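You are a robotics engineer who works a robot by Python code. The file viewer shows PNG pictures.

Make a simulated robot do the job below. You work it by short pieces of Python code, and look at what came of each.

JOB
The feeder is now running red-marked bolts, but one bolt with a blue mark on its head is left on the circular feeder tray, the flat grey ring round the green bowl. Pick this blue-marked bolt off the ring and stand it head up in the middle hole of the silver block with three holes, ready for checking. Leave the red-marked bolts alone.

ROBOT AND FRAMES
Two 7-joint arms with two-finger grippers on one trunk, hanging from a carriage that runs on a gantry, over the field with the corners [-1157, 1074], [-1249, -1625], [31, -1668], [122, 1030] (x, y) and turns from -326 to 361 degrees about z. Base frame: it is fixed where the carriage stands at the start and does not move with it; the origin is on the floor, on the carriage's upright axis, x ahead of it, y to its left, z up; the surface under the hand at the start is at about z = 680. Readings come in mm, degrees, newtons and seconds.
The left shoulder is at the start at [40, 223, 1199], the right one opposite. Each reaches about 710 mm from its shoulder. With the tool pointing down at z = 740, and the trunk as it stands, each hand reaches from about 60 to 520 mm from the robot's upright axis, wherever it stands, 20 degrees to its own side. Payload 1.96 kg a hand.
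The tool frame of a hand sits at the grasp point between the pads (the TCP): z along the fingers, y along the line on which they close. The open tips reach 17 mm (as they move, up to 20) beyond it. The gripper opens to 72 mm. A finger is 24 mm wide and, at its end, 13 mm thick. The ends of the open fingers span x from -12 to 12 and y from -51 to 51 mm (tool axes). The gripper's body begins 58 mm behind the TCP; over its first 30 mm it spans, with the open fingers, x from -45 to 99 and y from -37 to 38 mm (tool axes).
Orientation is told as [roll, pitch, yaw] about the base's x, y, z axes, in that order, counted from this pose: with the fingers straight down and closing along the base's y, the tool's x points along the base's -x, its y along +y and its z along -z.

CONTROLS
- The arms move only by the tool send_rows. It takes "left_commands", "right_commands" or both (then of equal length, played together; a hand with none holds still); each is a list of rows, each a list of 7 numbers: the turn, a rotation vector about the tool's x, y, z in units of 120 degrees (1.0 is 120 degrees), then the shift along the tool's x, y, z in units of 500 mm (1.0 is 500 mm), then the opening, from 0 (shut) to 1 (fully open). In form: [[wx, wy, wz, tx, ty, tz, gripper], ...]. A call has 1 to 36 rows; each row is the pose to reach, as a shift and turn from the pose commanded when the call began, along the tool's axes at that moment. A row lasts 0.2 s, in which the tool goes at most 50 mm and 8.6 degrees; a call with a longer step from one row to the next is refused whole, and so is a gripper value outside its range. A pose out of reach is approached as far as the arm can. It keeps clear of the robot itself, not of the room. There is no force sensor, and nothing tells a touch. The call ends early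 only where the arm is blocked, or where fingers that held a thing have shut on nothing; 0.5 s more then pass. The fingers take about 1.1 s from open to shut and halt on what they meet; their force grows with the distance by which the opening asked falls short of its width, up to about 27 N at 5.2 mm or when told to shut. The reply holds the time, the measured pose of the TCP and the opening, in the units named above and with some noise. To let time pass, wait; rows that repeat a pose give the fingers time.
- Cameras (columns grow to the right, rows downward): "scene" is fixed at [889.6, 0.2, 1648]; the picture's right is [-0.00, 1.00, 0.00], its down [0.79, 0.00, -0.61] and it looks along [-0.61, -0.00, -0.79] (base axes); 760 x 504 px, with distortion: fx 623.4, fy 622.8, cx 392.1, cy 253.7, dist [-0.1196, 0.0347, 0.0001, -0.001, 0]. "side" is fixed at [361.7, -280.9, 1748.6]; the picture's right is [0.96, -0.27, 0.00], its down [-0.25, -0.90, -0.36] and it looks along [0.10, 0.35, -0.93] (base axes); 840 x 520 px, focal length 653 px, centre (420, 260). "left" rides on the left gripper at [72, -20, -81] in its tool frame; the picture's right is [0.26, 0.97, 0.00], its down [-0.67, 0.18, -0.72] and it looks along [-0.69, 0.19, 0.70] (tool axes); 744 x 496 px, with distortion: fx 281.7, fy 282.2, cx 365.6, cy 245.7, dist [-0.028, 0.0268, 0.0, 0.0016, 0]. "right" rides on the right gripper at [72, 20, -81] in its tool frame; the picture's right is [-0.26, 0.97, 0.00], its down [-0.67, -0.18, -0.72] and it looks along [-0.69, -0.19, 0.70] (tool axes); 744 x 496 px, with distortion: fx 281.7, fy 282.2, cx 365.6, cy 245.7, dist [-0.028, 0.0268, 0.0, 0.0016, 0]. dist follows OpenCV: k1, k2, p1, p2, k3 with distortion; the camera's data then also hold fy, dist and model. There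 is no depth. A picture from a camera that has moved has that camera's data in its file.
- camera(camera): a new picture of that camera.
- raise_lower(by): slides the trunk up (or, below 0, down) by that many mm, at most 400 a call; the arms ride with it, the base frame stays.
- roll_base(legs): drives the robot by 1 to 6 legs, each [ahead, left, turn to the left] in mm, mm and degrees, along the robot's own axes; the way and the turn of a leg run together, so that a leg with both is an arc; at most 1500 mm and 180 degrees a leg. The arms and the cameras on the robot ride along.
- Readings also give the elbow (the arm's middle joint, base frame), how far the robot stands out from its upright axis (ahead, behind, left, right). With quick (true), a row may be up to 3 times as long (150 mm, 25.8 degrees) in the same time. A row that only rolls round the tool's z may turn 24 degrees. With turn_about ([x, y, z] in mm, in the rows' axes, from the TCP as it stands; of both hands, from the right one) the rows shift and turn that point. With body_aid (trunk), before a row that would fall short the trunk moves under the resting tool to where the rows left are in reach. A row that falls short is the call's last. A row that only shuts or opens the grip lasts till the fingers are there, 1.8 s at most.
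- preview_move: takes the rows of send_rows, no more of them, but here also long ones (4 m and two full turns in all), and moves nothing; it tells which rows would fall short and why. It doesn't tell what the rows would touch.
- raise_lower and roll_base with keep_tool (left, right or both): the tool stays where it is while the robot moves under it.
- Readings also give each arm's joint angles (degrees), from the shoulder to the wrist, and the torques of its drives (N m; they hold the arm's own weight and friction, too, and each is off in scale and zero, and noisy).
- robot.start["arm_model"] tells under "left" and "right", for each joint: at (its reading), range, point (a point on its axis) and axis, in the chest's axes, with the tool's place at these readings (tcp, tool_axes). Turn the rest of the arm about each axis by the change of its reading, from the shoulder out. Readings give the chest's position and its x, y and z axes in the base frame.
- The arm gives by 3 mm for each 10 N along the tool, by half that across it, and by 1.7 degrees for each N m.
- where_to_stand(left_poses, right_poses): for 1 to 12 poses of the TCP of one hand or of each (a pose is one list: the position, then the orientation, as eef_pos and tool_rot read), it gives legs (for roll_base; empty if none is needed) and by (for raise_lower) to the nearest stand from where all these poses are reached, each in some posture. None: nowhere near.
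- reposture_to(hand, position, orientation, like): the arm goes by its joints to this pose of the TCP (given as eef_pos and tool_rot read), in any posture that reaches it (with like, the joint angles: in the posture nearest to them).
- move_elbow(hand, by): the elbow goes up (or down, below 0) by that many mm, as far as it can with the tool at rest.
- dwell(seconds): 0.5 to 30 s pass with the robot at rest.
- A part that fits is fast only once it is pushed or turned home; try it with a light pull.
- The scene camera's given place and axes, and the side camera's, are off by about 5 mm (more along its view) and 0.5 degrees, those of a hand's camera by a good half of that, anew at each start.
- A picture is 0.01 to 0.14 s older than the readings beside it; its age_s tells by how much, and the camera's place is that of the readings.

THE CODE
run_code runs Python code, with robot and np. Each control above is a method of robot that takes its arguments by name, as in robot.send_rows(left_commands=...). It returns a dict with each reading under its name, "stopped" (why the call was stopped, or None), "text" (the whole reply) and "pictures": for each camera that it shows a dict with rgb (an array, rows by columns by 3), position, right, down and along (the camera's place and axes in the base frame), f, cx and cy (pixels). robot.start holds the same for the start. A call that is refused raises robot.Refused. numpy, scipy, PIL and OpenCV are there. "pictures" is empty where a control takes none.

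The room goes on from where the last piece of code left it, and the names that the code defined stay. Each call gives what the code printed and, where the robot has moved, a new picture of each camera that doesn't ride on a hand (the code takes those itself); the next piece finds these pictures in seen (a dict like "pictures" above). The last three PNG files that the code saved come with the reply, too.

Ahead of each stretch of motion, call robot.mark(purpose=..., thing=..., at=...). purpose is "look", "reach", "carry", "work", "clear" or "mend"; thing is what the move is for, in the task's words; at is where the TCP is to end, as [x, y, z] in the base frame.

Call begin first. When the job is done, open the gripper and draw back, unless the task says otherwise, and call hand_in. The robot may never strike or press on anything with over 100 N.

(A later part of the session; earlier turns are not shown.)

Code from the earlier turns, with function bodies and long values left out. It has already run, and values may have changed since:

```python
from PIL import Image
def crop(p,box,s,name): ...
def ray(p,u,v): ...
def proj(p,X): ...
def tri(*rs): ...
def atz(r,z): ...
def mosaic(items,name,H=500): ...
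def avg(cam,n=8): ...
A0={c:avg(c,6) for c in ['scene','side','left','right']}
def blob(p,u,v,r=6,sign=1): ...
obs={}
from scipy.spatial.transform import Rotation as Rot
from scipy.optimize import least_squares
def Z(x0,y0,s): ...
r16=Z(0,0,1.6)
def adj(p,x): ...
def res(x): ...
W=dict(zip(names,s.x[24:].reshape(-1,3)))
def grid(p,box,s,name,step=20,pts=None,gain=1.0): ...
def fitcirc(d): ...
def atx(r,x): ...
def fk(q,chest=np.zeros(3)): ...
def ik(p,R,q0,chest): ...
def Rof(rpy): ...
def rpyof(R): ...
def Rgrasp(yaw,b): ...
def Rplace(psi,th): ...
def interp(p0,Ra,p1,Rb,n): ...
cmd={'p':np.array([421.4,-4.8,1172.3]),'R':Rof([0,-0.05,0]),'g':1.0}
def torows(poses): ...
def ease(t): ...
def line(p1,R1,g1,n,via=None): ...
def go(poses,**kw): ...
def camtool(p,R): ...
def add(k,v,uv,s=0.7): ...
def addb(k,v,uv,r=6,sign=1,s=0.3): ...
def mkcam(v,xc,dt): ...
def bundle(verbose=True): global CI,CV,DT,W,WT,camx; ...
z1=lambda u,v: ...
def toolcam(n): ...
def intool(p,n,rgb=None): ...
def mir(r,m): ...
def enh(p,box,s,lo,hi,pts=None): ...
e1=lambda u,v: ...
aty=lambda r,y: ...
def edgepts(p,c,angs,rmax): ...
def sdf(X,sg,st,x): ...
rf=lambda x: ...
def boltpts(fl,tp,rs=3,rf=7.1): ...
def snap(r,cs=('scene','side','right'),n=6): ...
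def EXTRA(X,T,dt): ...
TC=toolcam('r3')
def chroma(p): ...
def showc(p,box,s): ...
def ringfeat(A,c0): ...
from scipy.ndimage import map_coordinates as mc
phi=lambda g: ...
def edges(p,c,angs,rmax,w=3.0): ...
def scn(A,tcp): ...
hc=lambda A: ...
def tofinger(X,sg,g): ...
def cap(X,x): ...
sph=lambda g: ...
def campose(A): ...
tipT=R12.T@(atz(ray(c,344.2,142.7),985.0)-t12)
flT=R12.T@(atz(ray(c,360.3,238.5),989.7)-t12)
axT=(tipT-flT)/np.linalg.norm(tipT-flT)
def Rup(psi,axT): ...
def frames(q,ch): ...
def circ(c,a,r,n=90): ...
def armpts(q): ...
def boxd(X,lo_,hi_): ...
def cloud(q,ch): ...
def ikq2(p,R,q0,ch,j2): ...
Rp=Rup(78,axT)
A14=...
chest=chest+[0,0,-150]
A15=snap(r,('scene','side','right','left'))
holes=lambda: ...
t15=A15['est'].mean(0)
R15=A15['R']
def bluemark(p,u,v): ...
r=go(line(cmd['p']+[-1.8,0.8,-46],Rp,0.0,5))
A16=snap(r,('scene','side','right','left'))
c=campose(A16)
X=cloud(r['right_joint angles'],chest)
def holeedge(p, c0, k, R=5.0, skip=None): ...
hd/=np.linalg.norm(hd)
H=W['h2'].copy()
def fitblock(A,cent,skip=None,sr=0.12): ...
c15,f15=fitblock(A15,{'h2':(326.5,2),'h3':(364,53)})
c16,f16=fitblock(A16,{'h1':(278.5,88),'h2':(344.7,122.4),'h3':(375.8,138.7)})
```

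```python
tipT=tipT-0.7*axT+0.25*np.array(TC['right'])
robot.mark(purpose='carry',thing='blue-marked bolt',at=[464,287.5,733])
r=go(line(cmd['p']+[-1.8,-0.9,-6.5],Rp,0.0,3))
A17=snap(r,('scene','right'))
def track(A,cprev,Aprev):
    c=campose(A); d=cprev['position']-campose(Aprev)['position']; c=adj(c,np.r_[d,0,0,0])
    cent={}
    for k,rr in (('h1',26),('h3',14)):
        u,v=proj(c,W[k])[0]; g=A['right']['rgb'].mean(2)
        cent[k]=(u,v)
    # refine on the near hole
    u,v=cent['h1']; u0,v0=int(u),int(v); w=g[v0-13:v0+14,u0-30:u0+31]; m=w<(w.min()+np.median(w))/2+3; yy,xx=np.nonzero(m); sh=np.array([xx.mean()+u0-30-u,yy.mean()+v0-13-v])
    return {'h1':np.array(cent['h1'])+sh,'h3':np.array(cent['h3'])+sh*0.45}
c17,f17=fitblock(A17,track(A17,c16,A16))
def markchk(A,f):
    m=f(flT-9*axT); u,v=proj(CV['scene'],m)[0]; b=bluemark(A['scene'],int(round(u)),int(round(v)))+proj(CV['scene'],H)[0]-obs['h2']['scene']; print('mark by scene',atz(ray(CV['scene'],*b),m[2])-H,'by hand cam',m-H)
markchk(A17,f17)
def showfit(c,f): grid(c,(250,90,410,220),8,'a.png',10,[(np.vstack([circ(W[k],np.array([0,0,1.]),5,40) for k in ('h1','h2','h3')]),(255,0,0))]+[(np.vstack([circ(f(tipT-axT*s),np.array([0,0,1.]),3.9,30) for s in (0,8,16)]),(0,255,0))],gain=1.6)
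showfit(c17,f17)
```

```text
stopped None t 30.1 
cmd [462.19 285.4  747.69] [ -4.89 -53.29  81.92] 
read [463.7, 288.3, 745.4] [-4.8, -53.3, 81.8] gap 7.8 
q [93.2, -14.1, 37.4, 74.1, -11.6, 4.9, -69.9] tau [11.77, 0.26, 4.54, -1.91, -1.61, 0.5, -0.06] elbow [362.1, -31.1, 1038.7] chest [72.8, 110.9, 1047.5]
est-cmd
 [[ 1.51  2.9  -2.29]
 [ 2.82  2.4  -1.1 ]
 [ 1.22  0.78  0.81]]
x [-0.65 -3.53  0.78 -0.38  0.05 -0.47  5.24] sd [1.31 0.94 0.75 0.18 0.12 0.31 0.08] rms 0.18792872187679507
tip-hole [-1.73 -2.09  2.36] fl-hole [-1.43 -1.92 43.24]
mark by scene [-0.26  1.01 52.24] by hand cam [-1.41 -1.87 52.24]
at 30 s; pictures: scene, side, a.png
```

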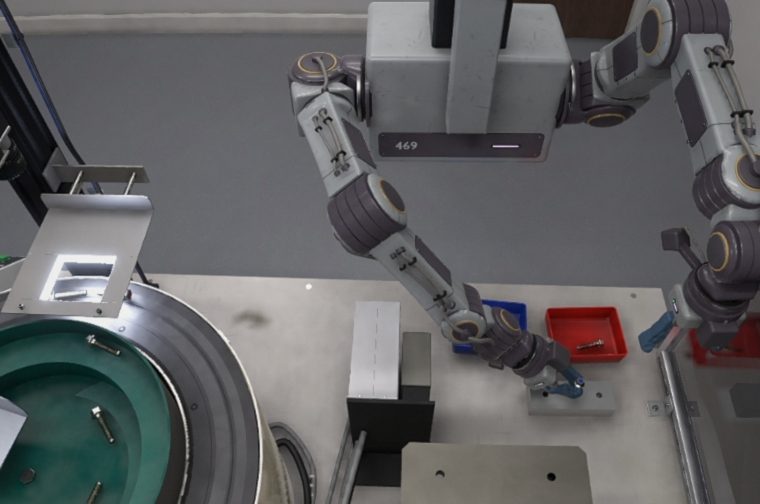

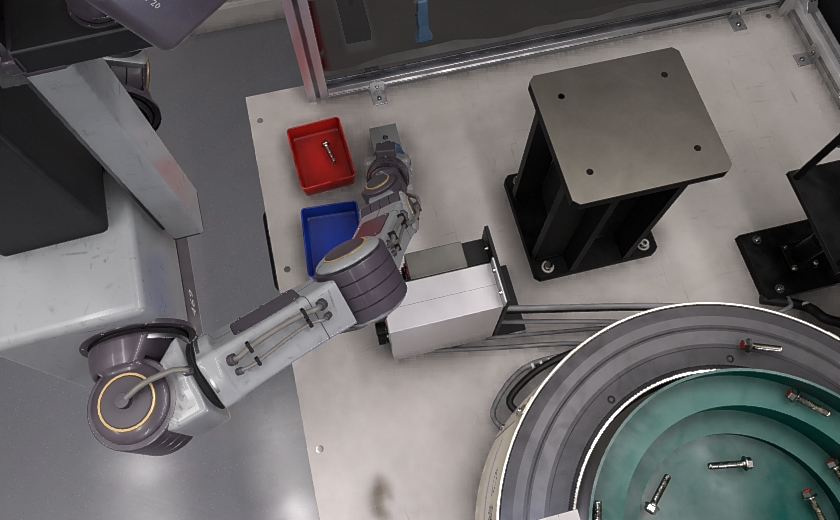

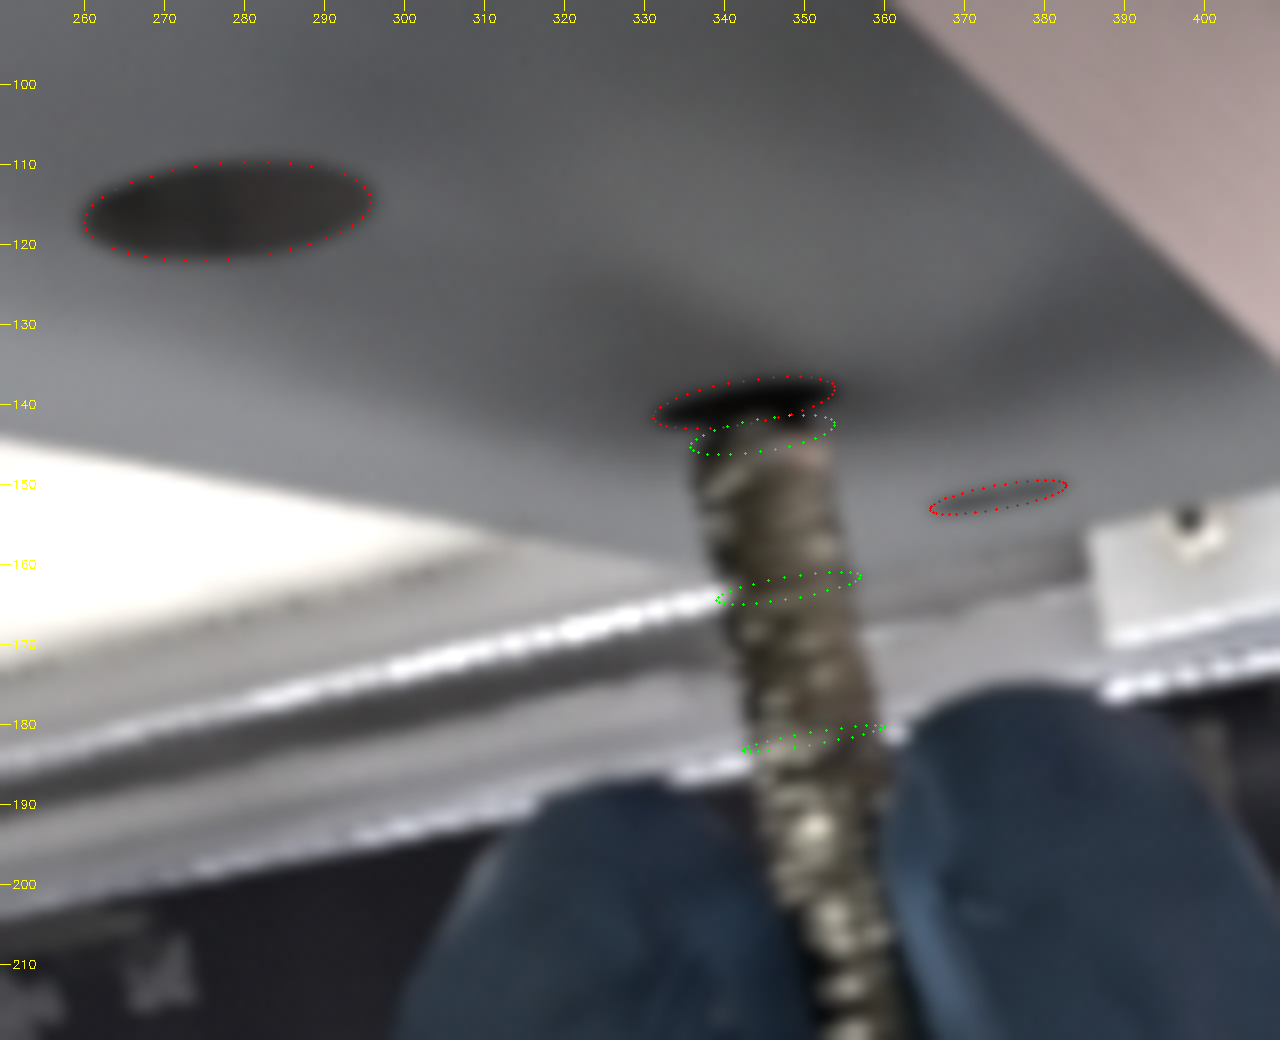

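```python
robot.mark(purpose='carry',thing='blue-marked bolt',at=[464,287.5,733])
r=go(line(cmd['p']+[0.4,0,-6.5],Rp,0.0,3,via=cmd['p']+[0.4,0,-2]))
A18=snap(r,('scene','right'))
Image.fromarray(np.hstack([grid(A['right'],(255,100,400,265),6,None,10,gain=1.7) for A in (A17,A18)])).save('a.png')
```

```text
stopped None t 31.2 
cmd [462.59 285.4  741.19] [ -4.89 -53.29  81.92] 
read [463.5, 288.5, 738.4] [-5.0, -53.3, 81.8] gap 7.8 
q [91.7, -14.4, 36.8, 72.8, -12.1, 4.8, -70.4] tau [11.78, -0.18, 4.41, -2.39, -1.62, 0.35, -0.05] elbow [362.8, -32.7, 1031.7] chest [72.9, 110.9, 1047.5]
est-cmd
 [[ 0.91  3.1  -2.79]
 [ 3.98  2.79 -2.05]
 [ 0.34  0.72 -0.27]]
at 31 s; pictures: scene, side, a.png
```

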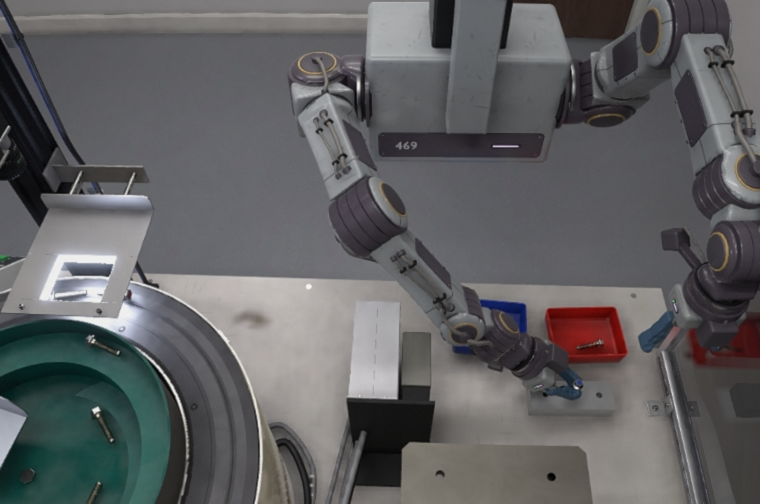

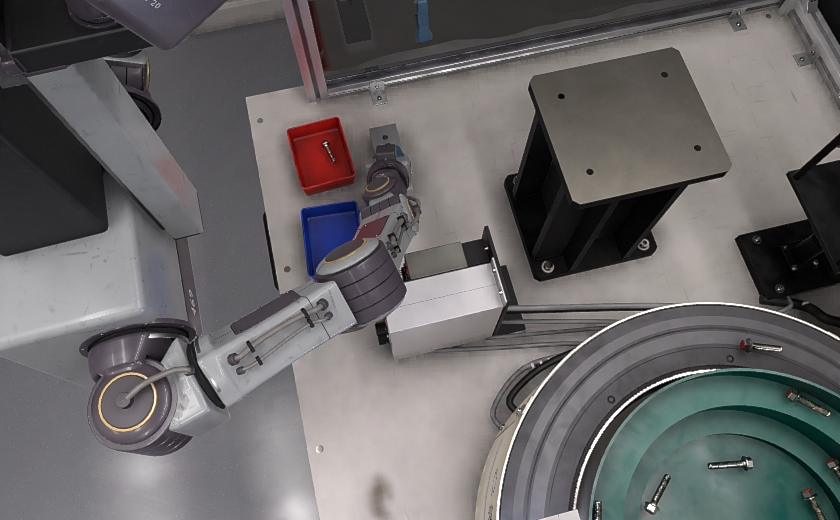

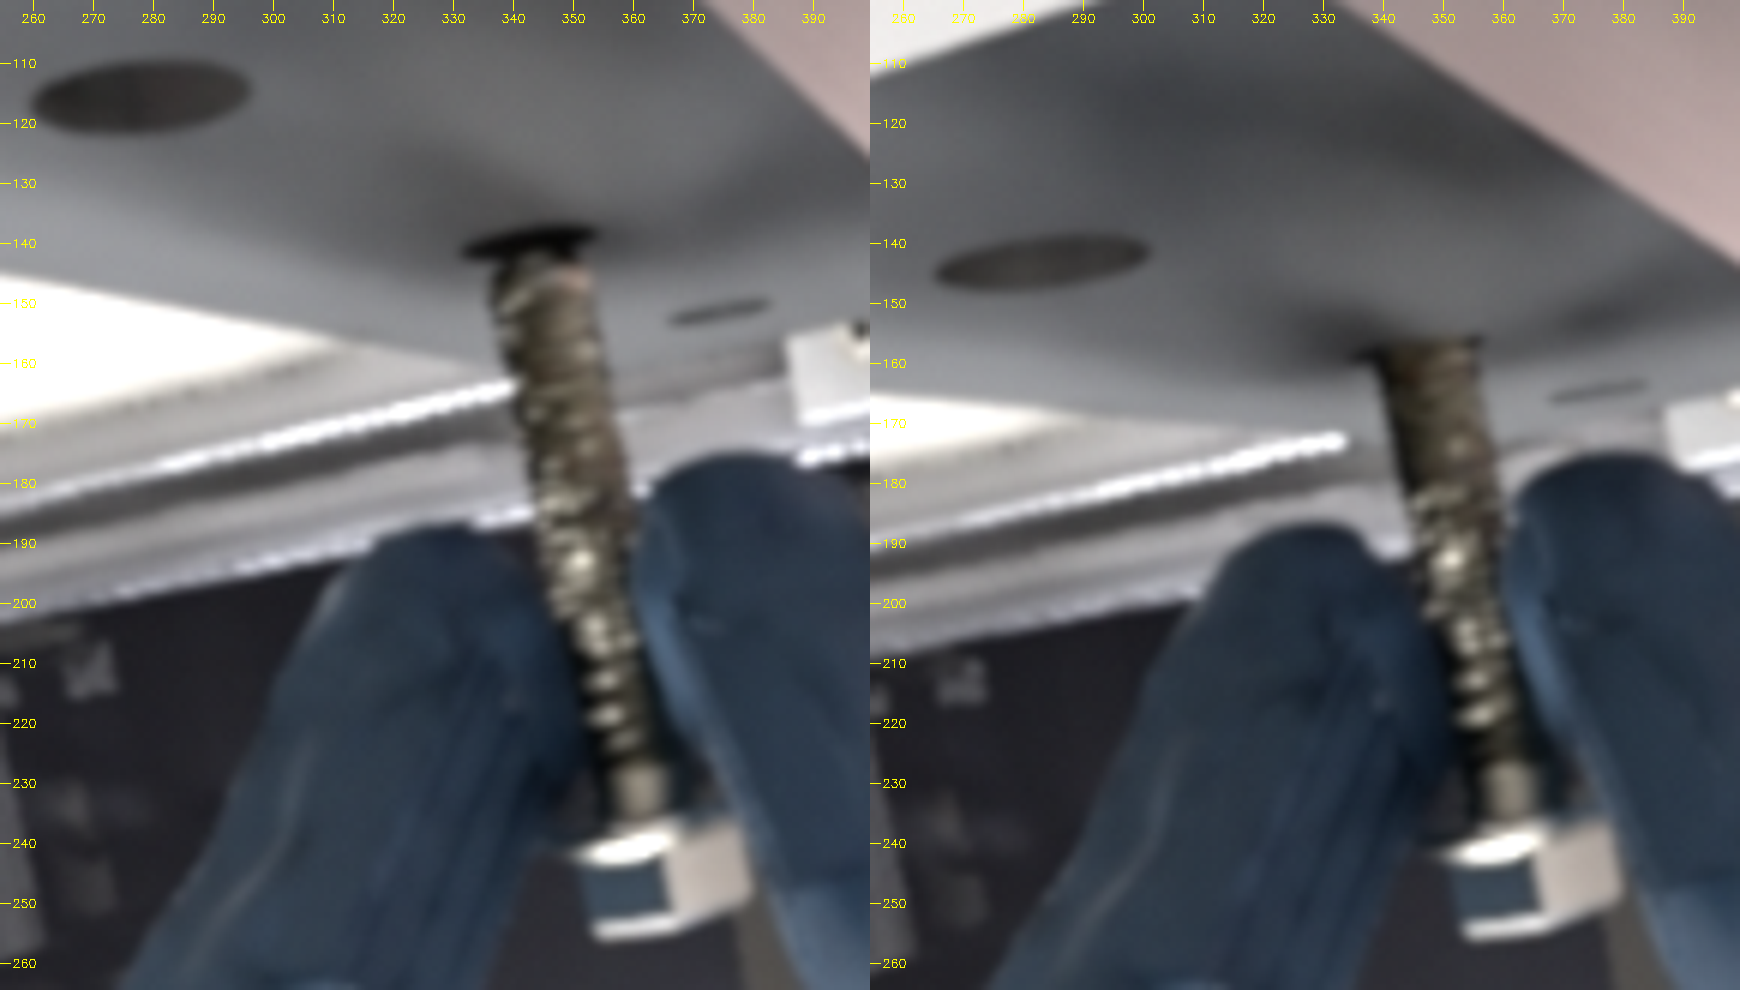

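```python
robot.mark(purpose='carry',thing='blue-marked bolt',at=[464,287.5,732])
r=go(line(cmd['p']+[0.3,0,-7.5],Rp,0.0,3))
A19=snap(r,('scene','right'))
ok=r['stopped'] is None and abs(r['right_finger_gap']-7.8)<0.3 and (A19['est']-cmd['p'])[:,2].mean()<0.5
print(ok)
if ok:
    robot.mark(purpose='clear',thing='blue-marked bolt',at=[float(x) for x in cmd['p']])
    r=go([(cmd['p'],Rp,0.45)])
    A20=snap(r,('scene','right'))
    Image.fromarray(np.hstack([grid(A['right'],(275,120,420,265),6,None,10,gain=1.7) for A in (A19,A20)])).save('a.png')
    grid(A20['scene'],(500,320,640,430),8,'c.png',10);
else: grid(A19['right'],(275,120,420,265),6,'a.png',10,gain=1.7)
```

```text
stopped None t 32.3 
cmd [462.89 285.4  733.69] [ -4.89 -53.29  81.92] 
read [463.8, 288.8, 731.5] [-4.9, -53.4, 81.8] gap 7.8 
q [90.4, -14.8, 36.2, 71.5, -12.6, 4.7, -70.8] tau [11.67, -0.45, 4.56, -2.4, -1.56, 0.4, -0.02] elbow [360.3, -32.5, 1026.4] chest [72.9, 110.9, 1047.5]
est-cmd
 [[ 0.91  3.4  -2.19]
 [ 2.55  2.33 -0.99]
 [-0.27  1.28  0.9 ]]
True
stopped None t 33.3 
cmd [462.89 285.4  733.69] [ -4.89 -53.29  81.92] 
read [463.8, 288.8, 731.4] [-4.9, -53.4, 81.8] gap 32.4 
q [90.4, -14.8, 36.2, 71.5, -12.6, 4.7, -70.8] tau [12.09, 0.06, 4.61, -2.06, -1.5, 0.39, -0.01] elbow [360.3, -32.5, 1026.4] chest [72.9, 110.9, 1047.5]
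est-cmd
 [[ 0.91  3.4  -2.29]
 [ 2.55  2.33 -1.09]
 [-0.27  1.28  0.9 ]]
at 33 s; pictures: scene, side, a.png, c.png
```

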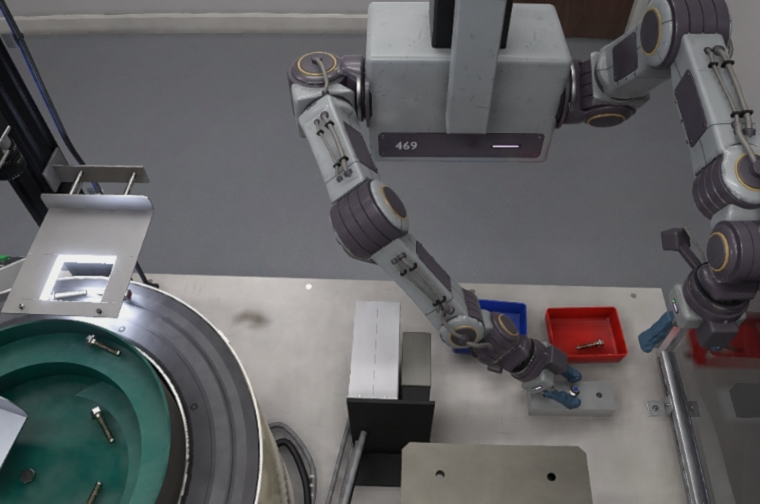

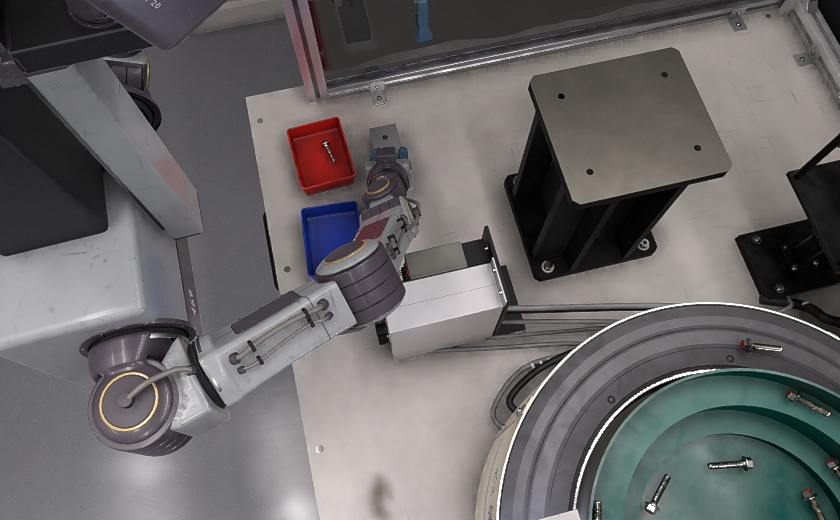

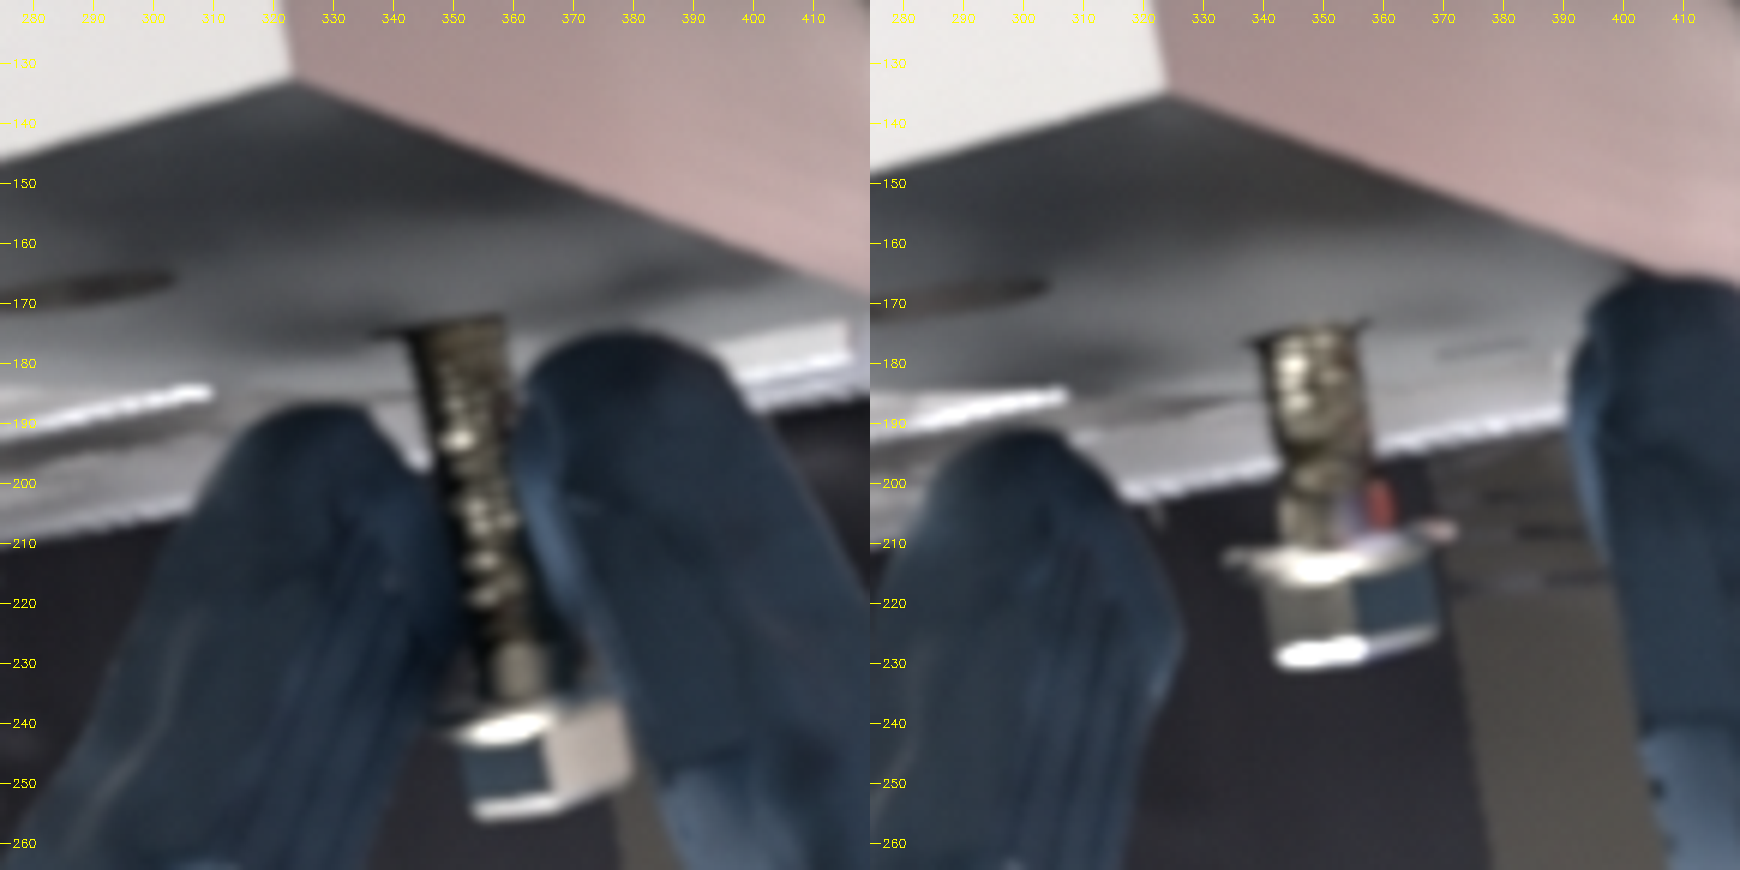

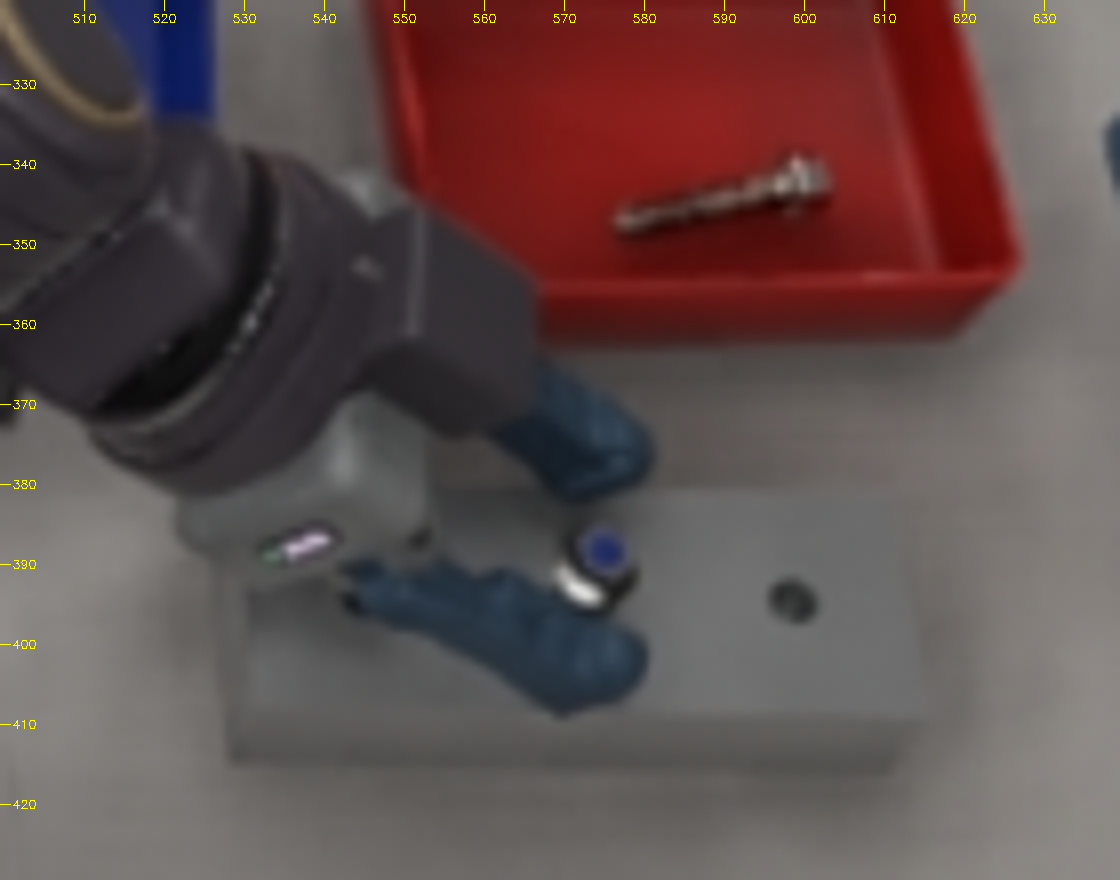

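```python
tgt=cmd['p']+[-8,-35,120]
robot.mark(purpose='clear',thing='blue-marked bolt',at=[float(x) for x in tgt])
r=go(line(tgt,Rp,1.0,7,via=cmd['p']+[0,0,65]))
A21=snap(r,('scene','side','right'))
grid(A21['scene'],(500,330,640,430),8,'a.png',10)
b=bluemark(A21['scene'],575,388); print(b,bluemark(A20['scene'],575,388),atz(ray(CV['scene'],*b),H[2]+24)-H)
print([blob(A21['scene'],*obs[k]['scene'],7)-obs[k]['scene'] for k in ('h1','h3')])
Image.fromarray(np.hstack([grid(A['scene'],(0,260,280,504),3,None,0) for A in (A0,A21)])).save('b.png')
Image.fromarray(np.hstack([grid(A['side'],(470,290,840,520),2.3,None,0) for A in (A0,A21)])).save('c.png')
```

```text
stopped None t 35.4 
cmd [454.89 250.4  853.69] [ -4.89 -53.29  81.92] 
read [455.1, 250.6, 851.3] [-5.2, -53.3, 82.2] gap 71.6 
q [115.5, -4.0, 42.2, 97.4, -9.2, 6.2, -63.8] tau [12.15, 3.05, 4.85, -2.85, -1.44, 0.42, 0.02] elbow [352.1, -75.9, 1138.3] chest [72.9, 111.0, 1047.5]
est-cmd
 [[ 0.21  0.2  -2.39]
 [ 0.33  0.37 -1.89]
 [-1.34 -1.32  0.1 ]]
[575.14 388.51] [575.09 388.4 ] [ 0.67 -0.58 24.  ]
[array([0.02, 0.09]), array([ 0.06, -0.06])]
at 35 s; pictures: scene, side, a.png, b.png, c.png
```

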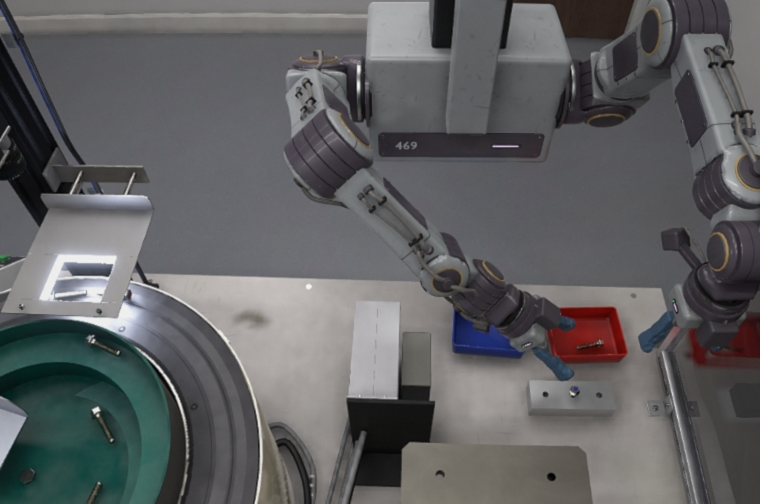

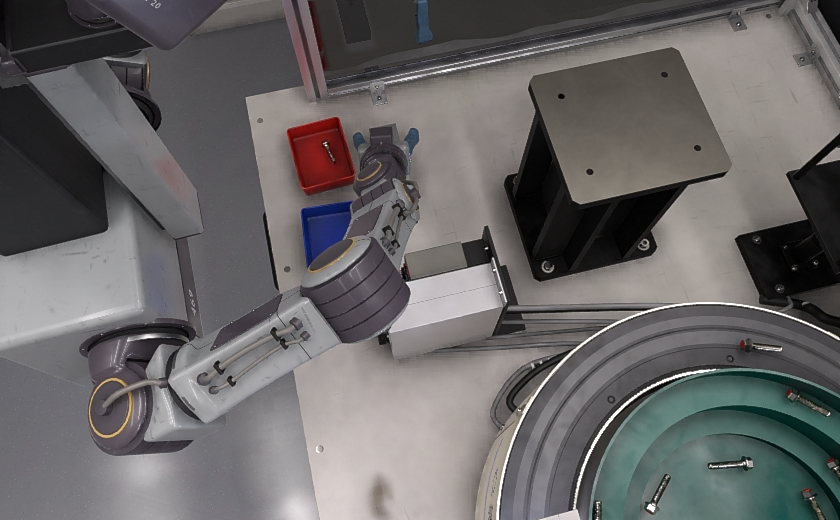

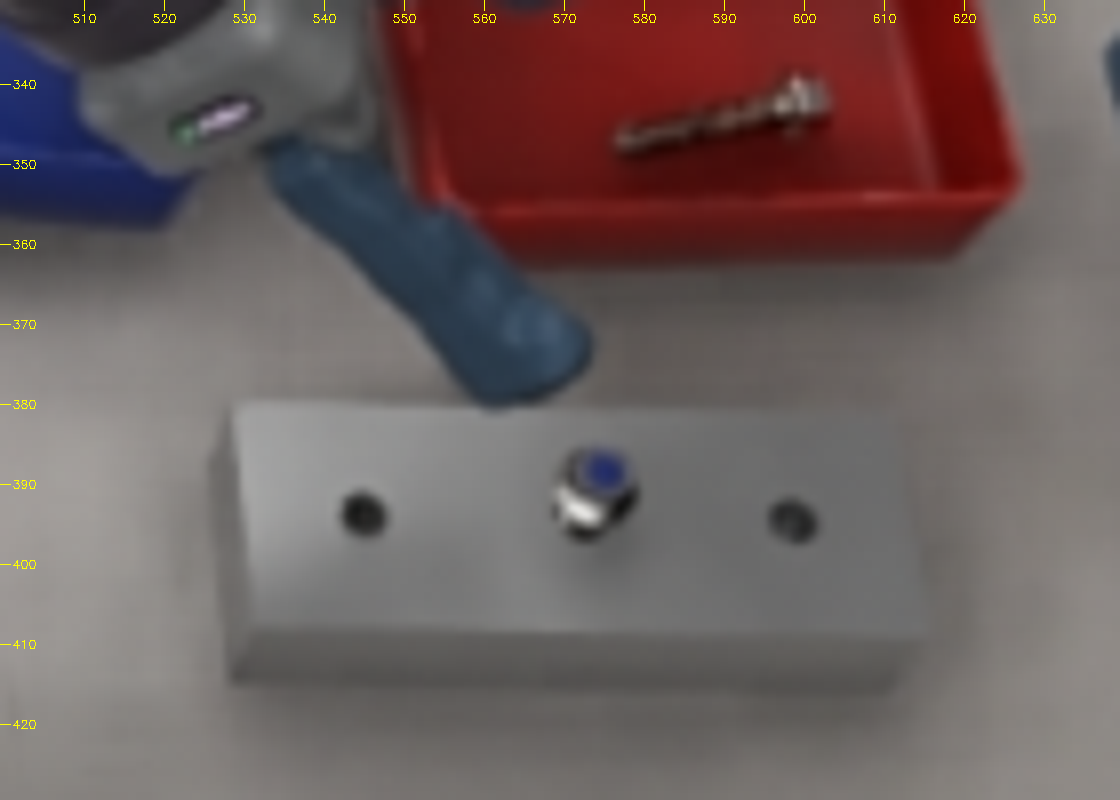

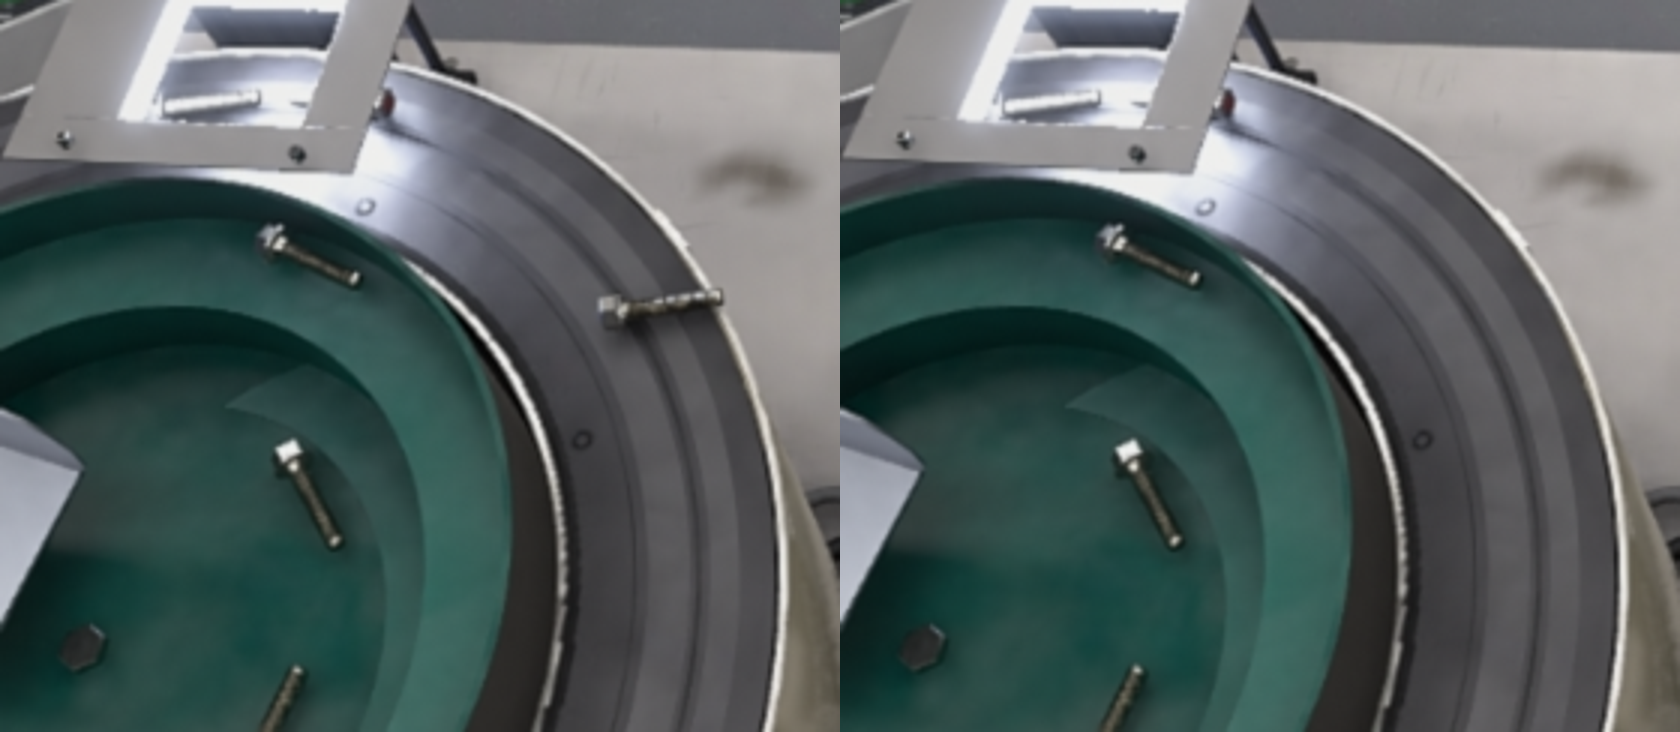

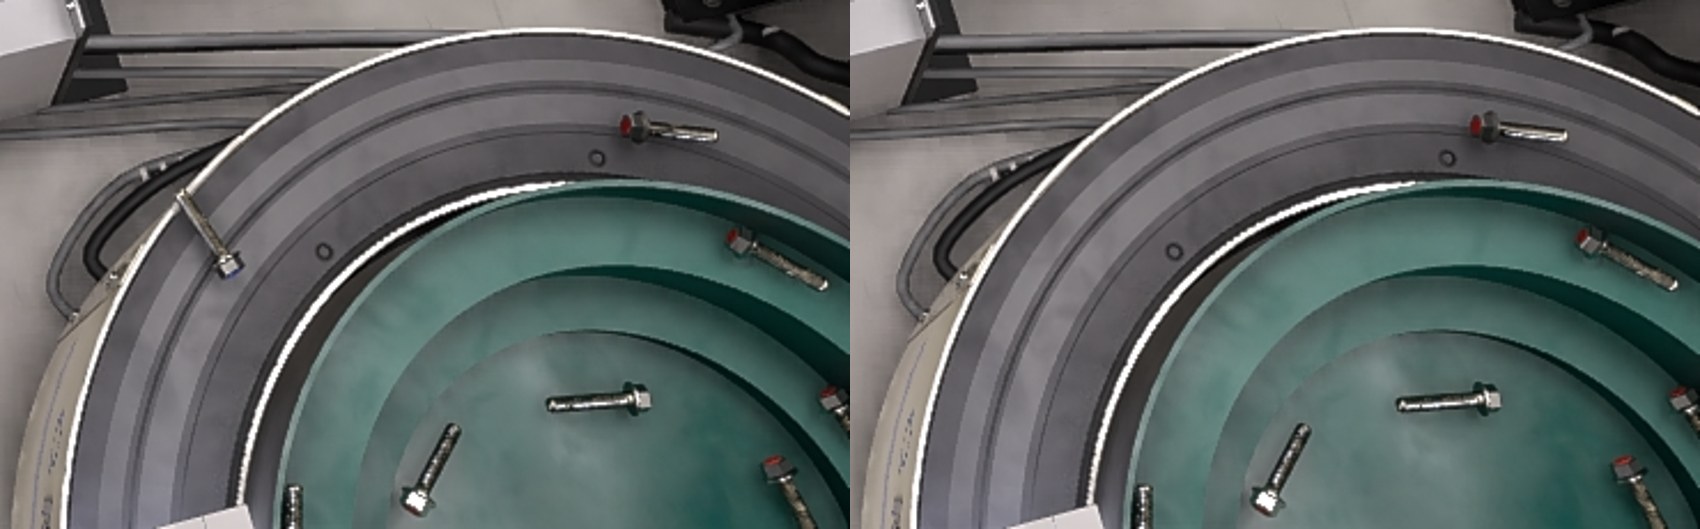

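Request:
hand_in()

```text
Handed in.
```

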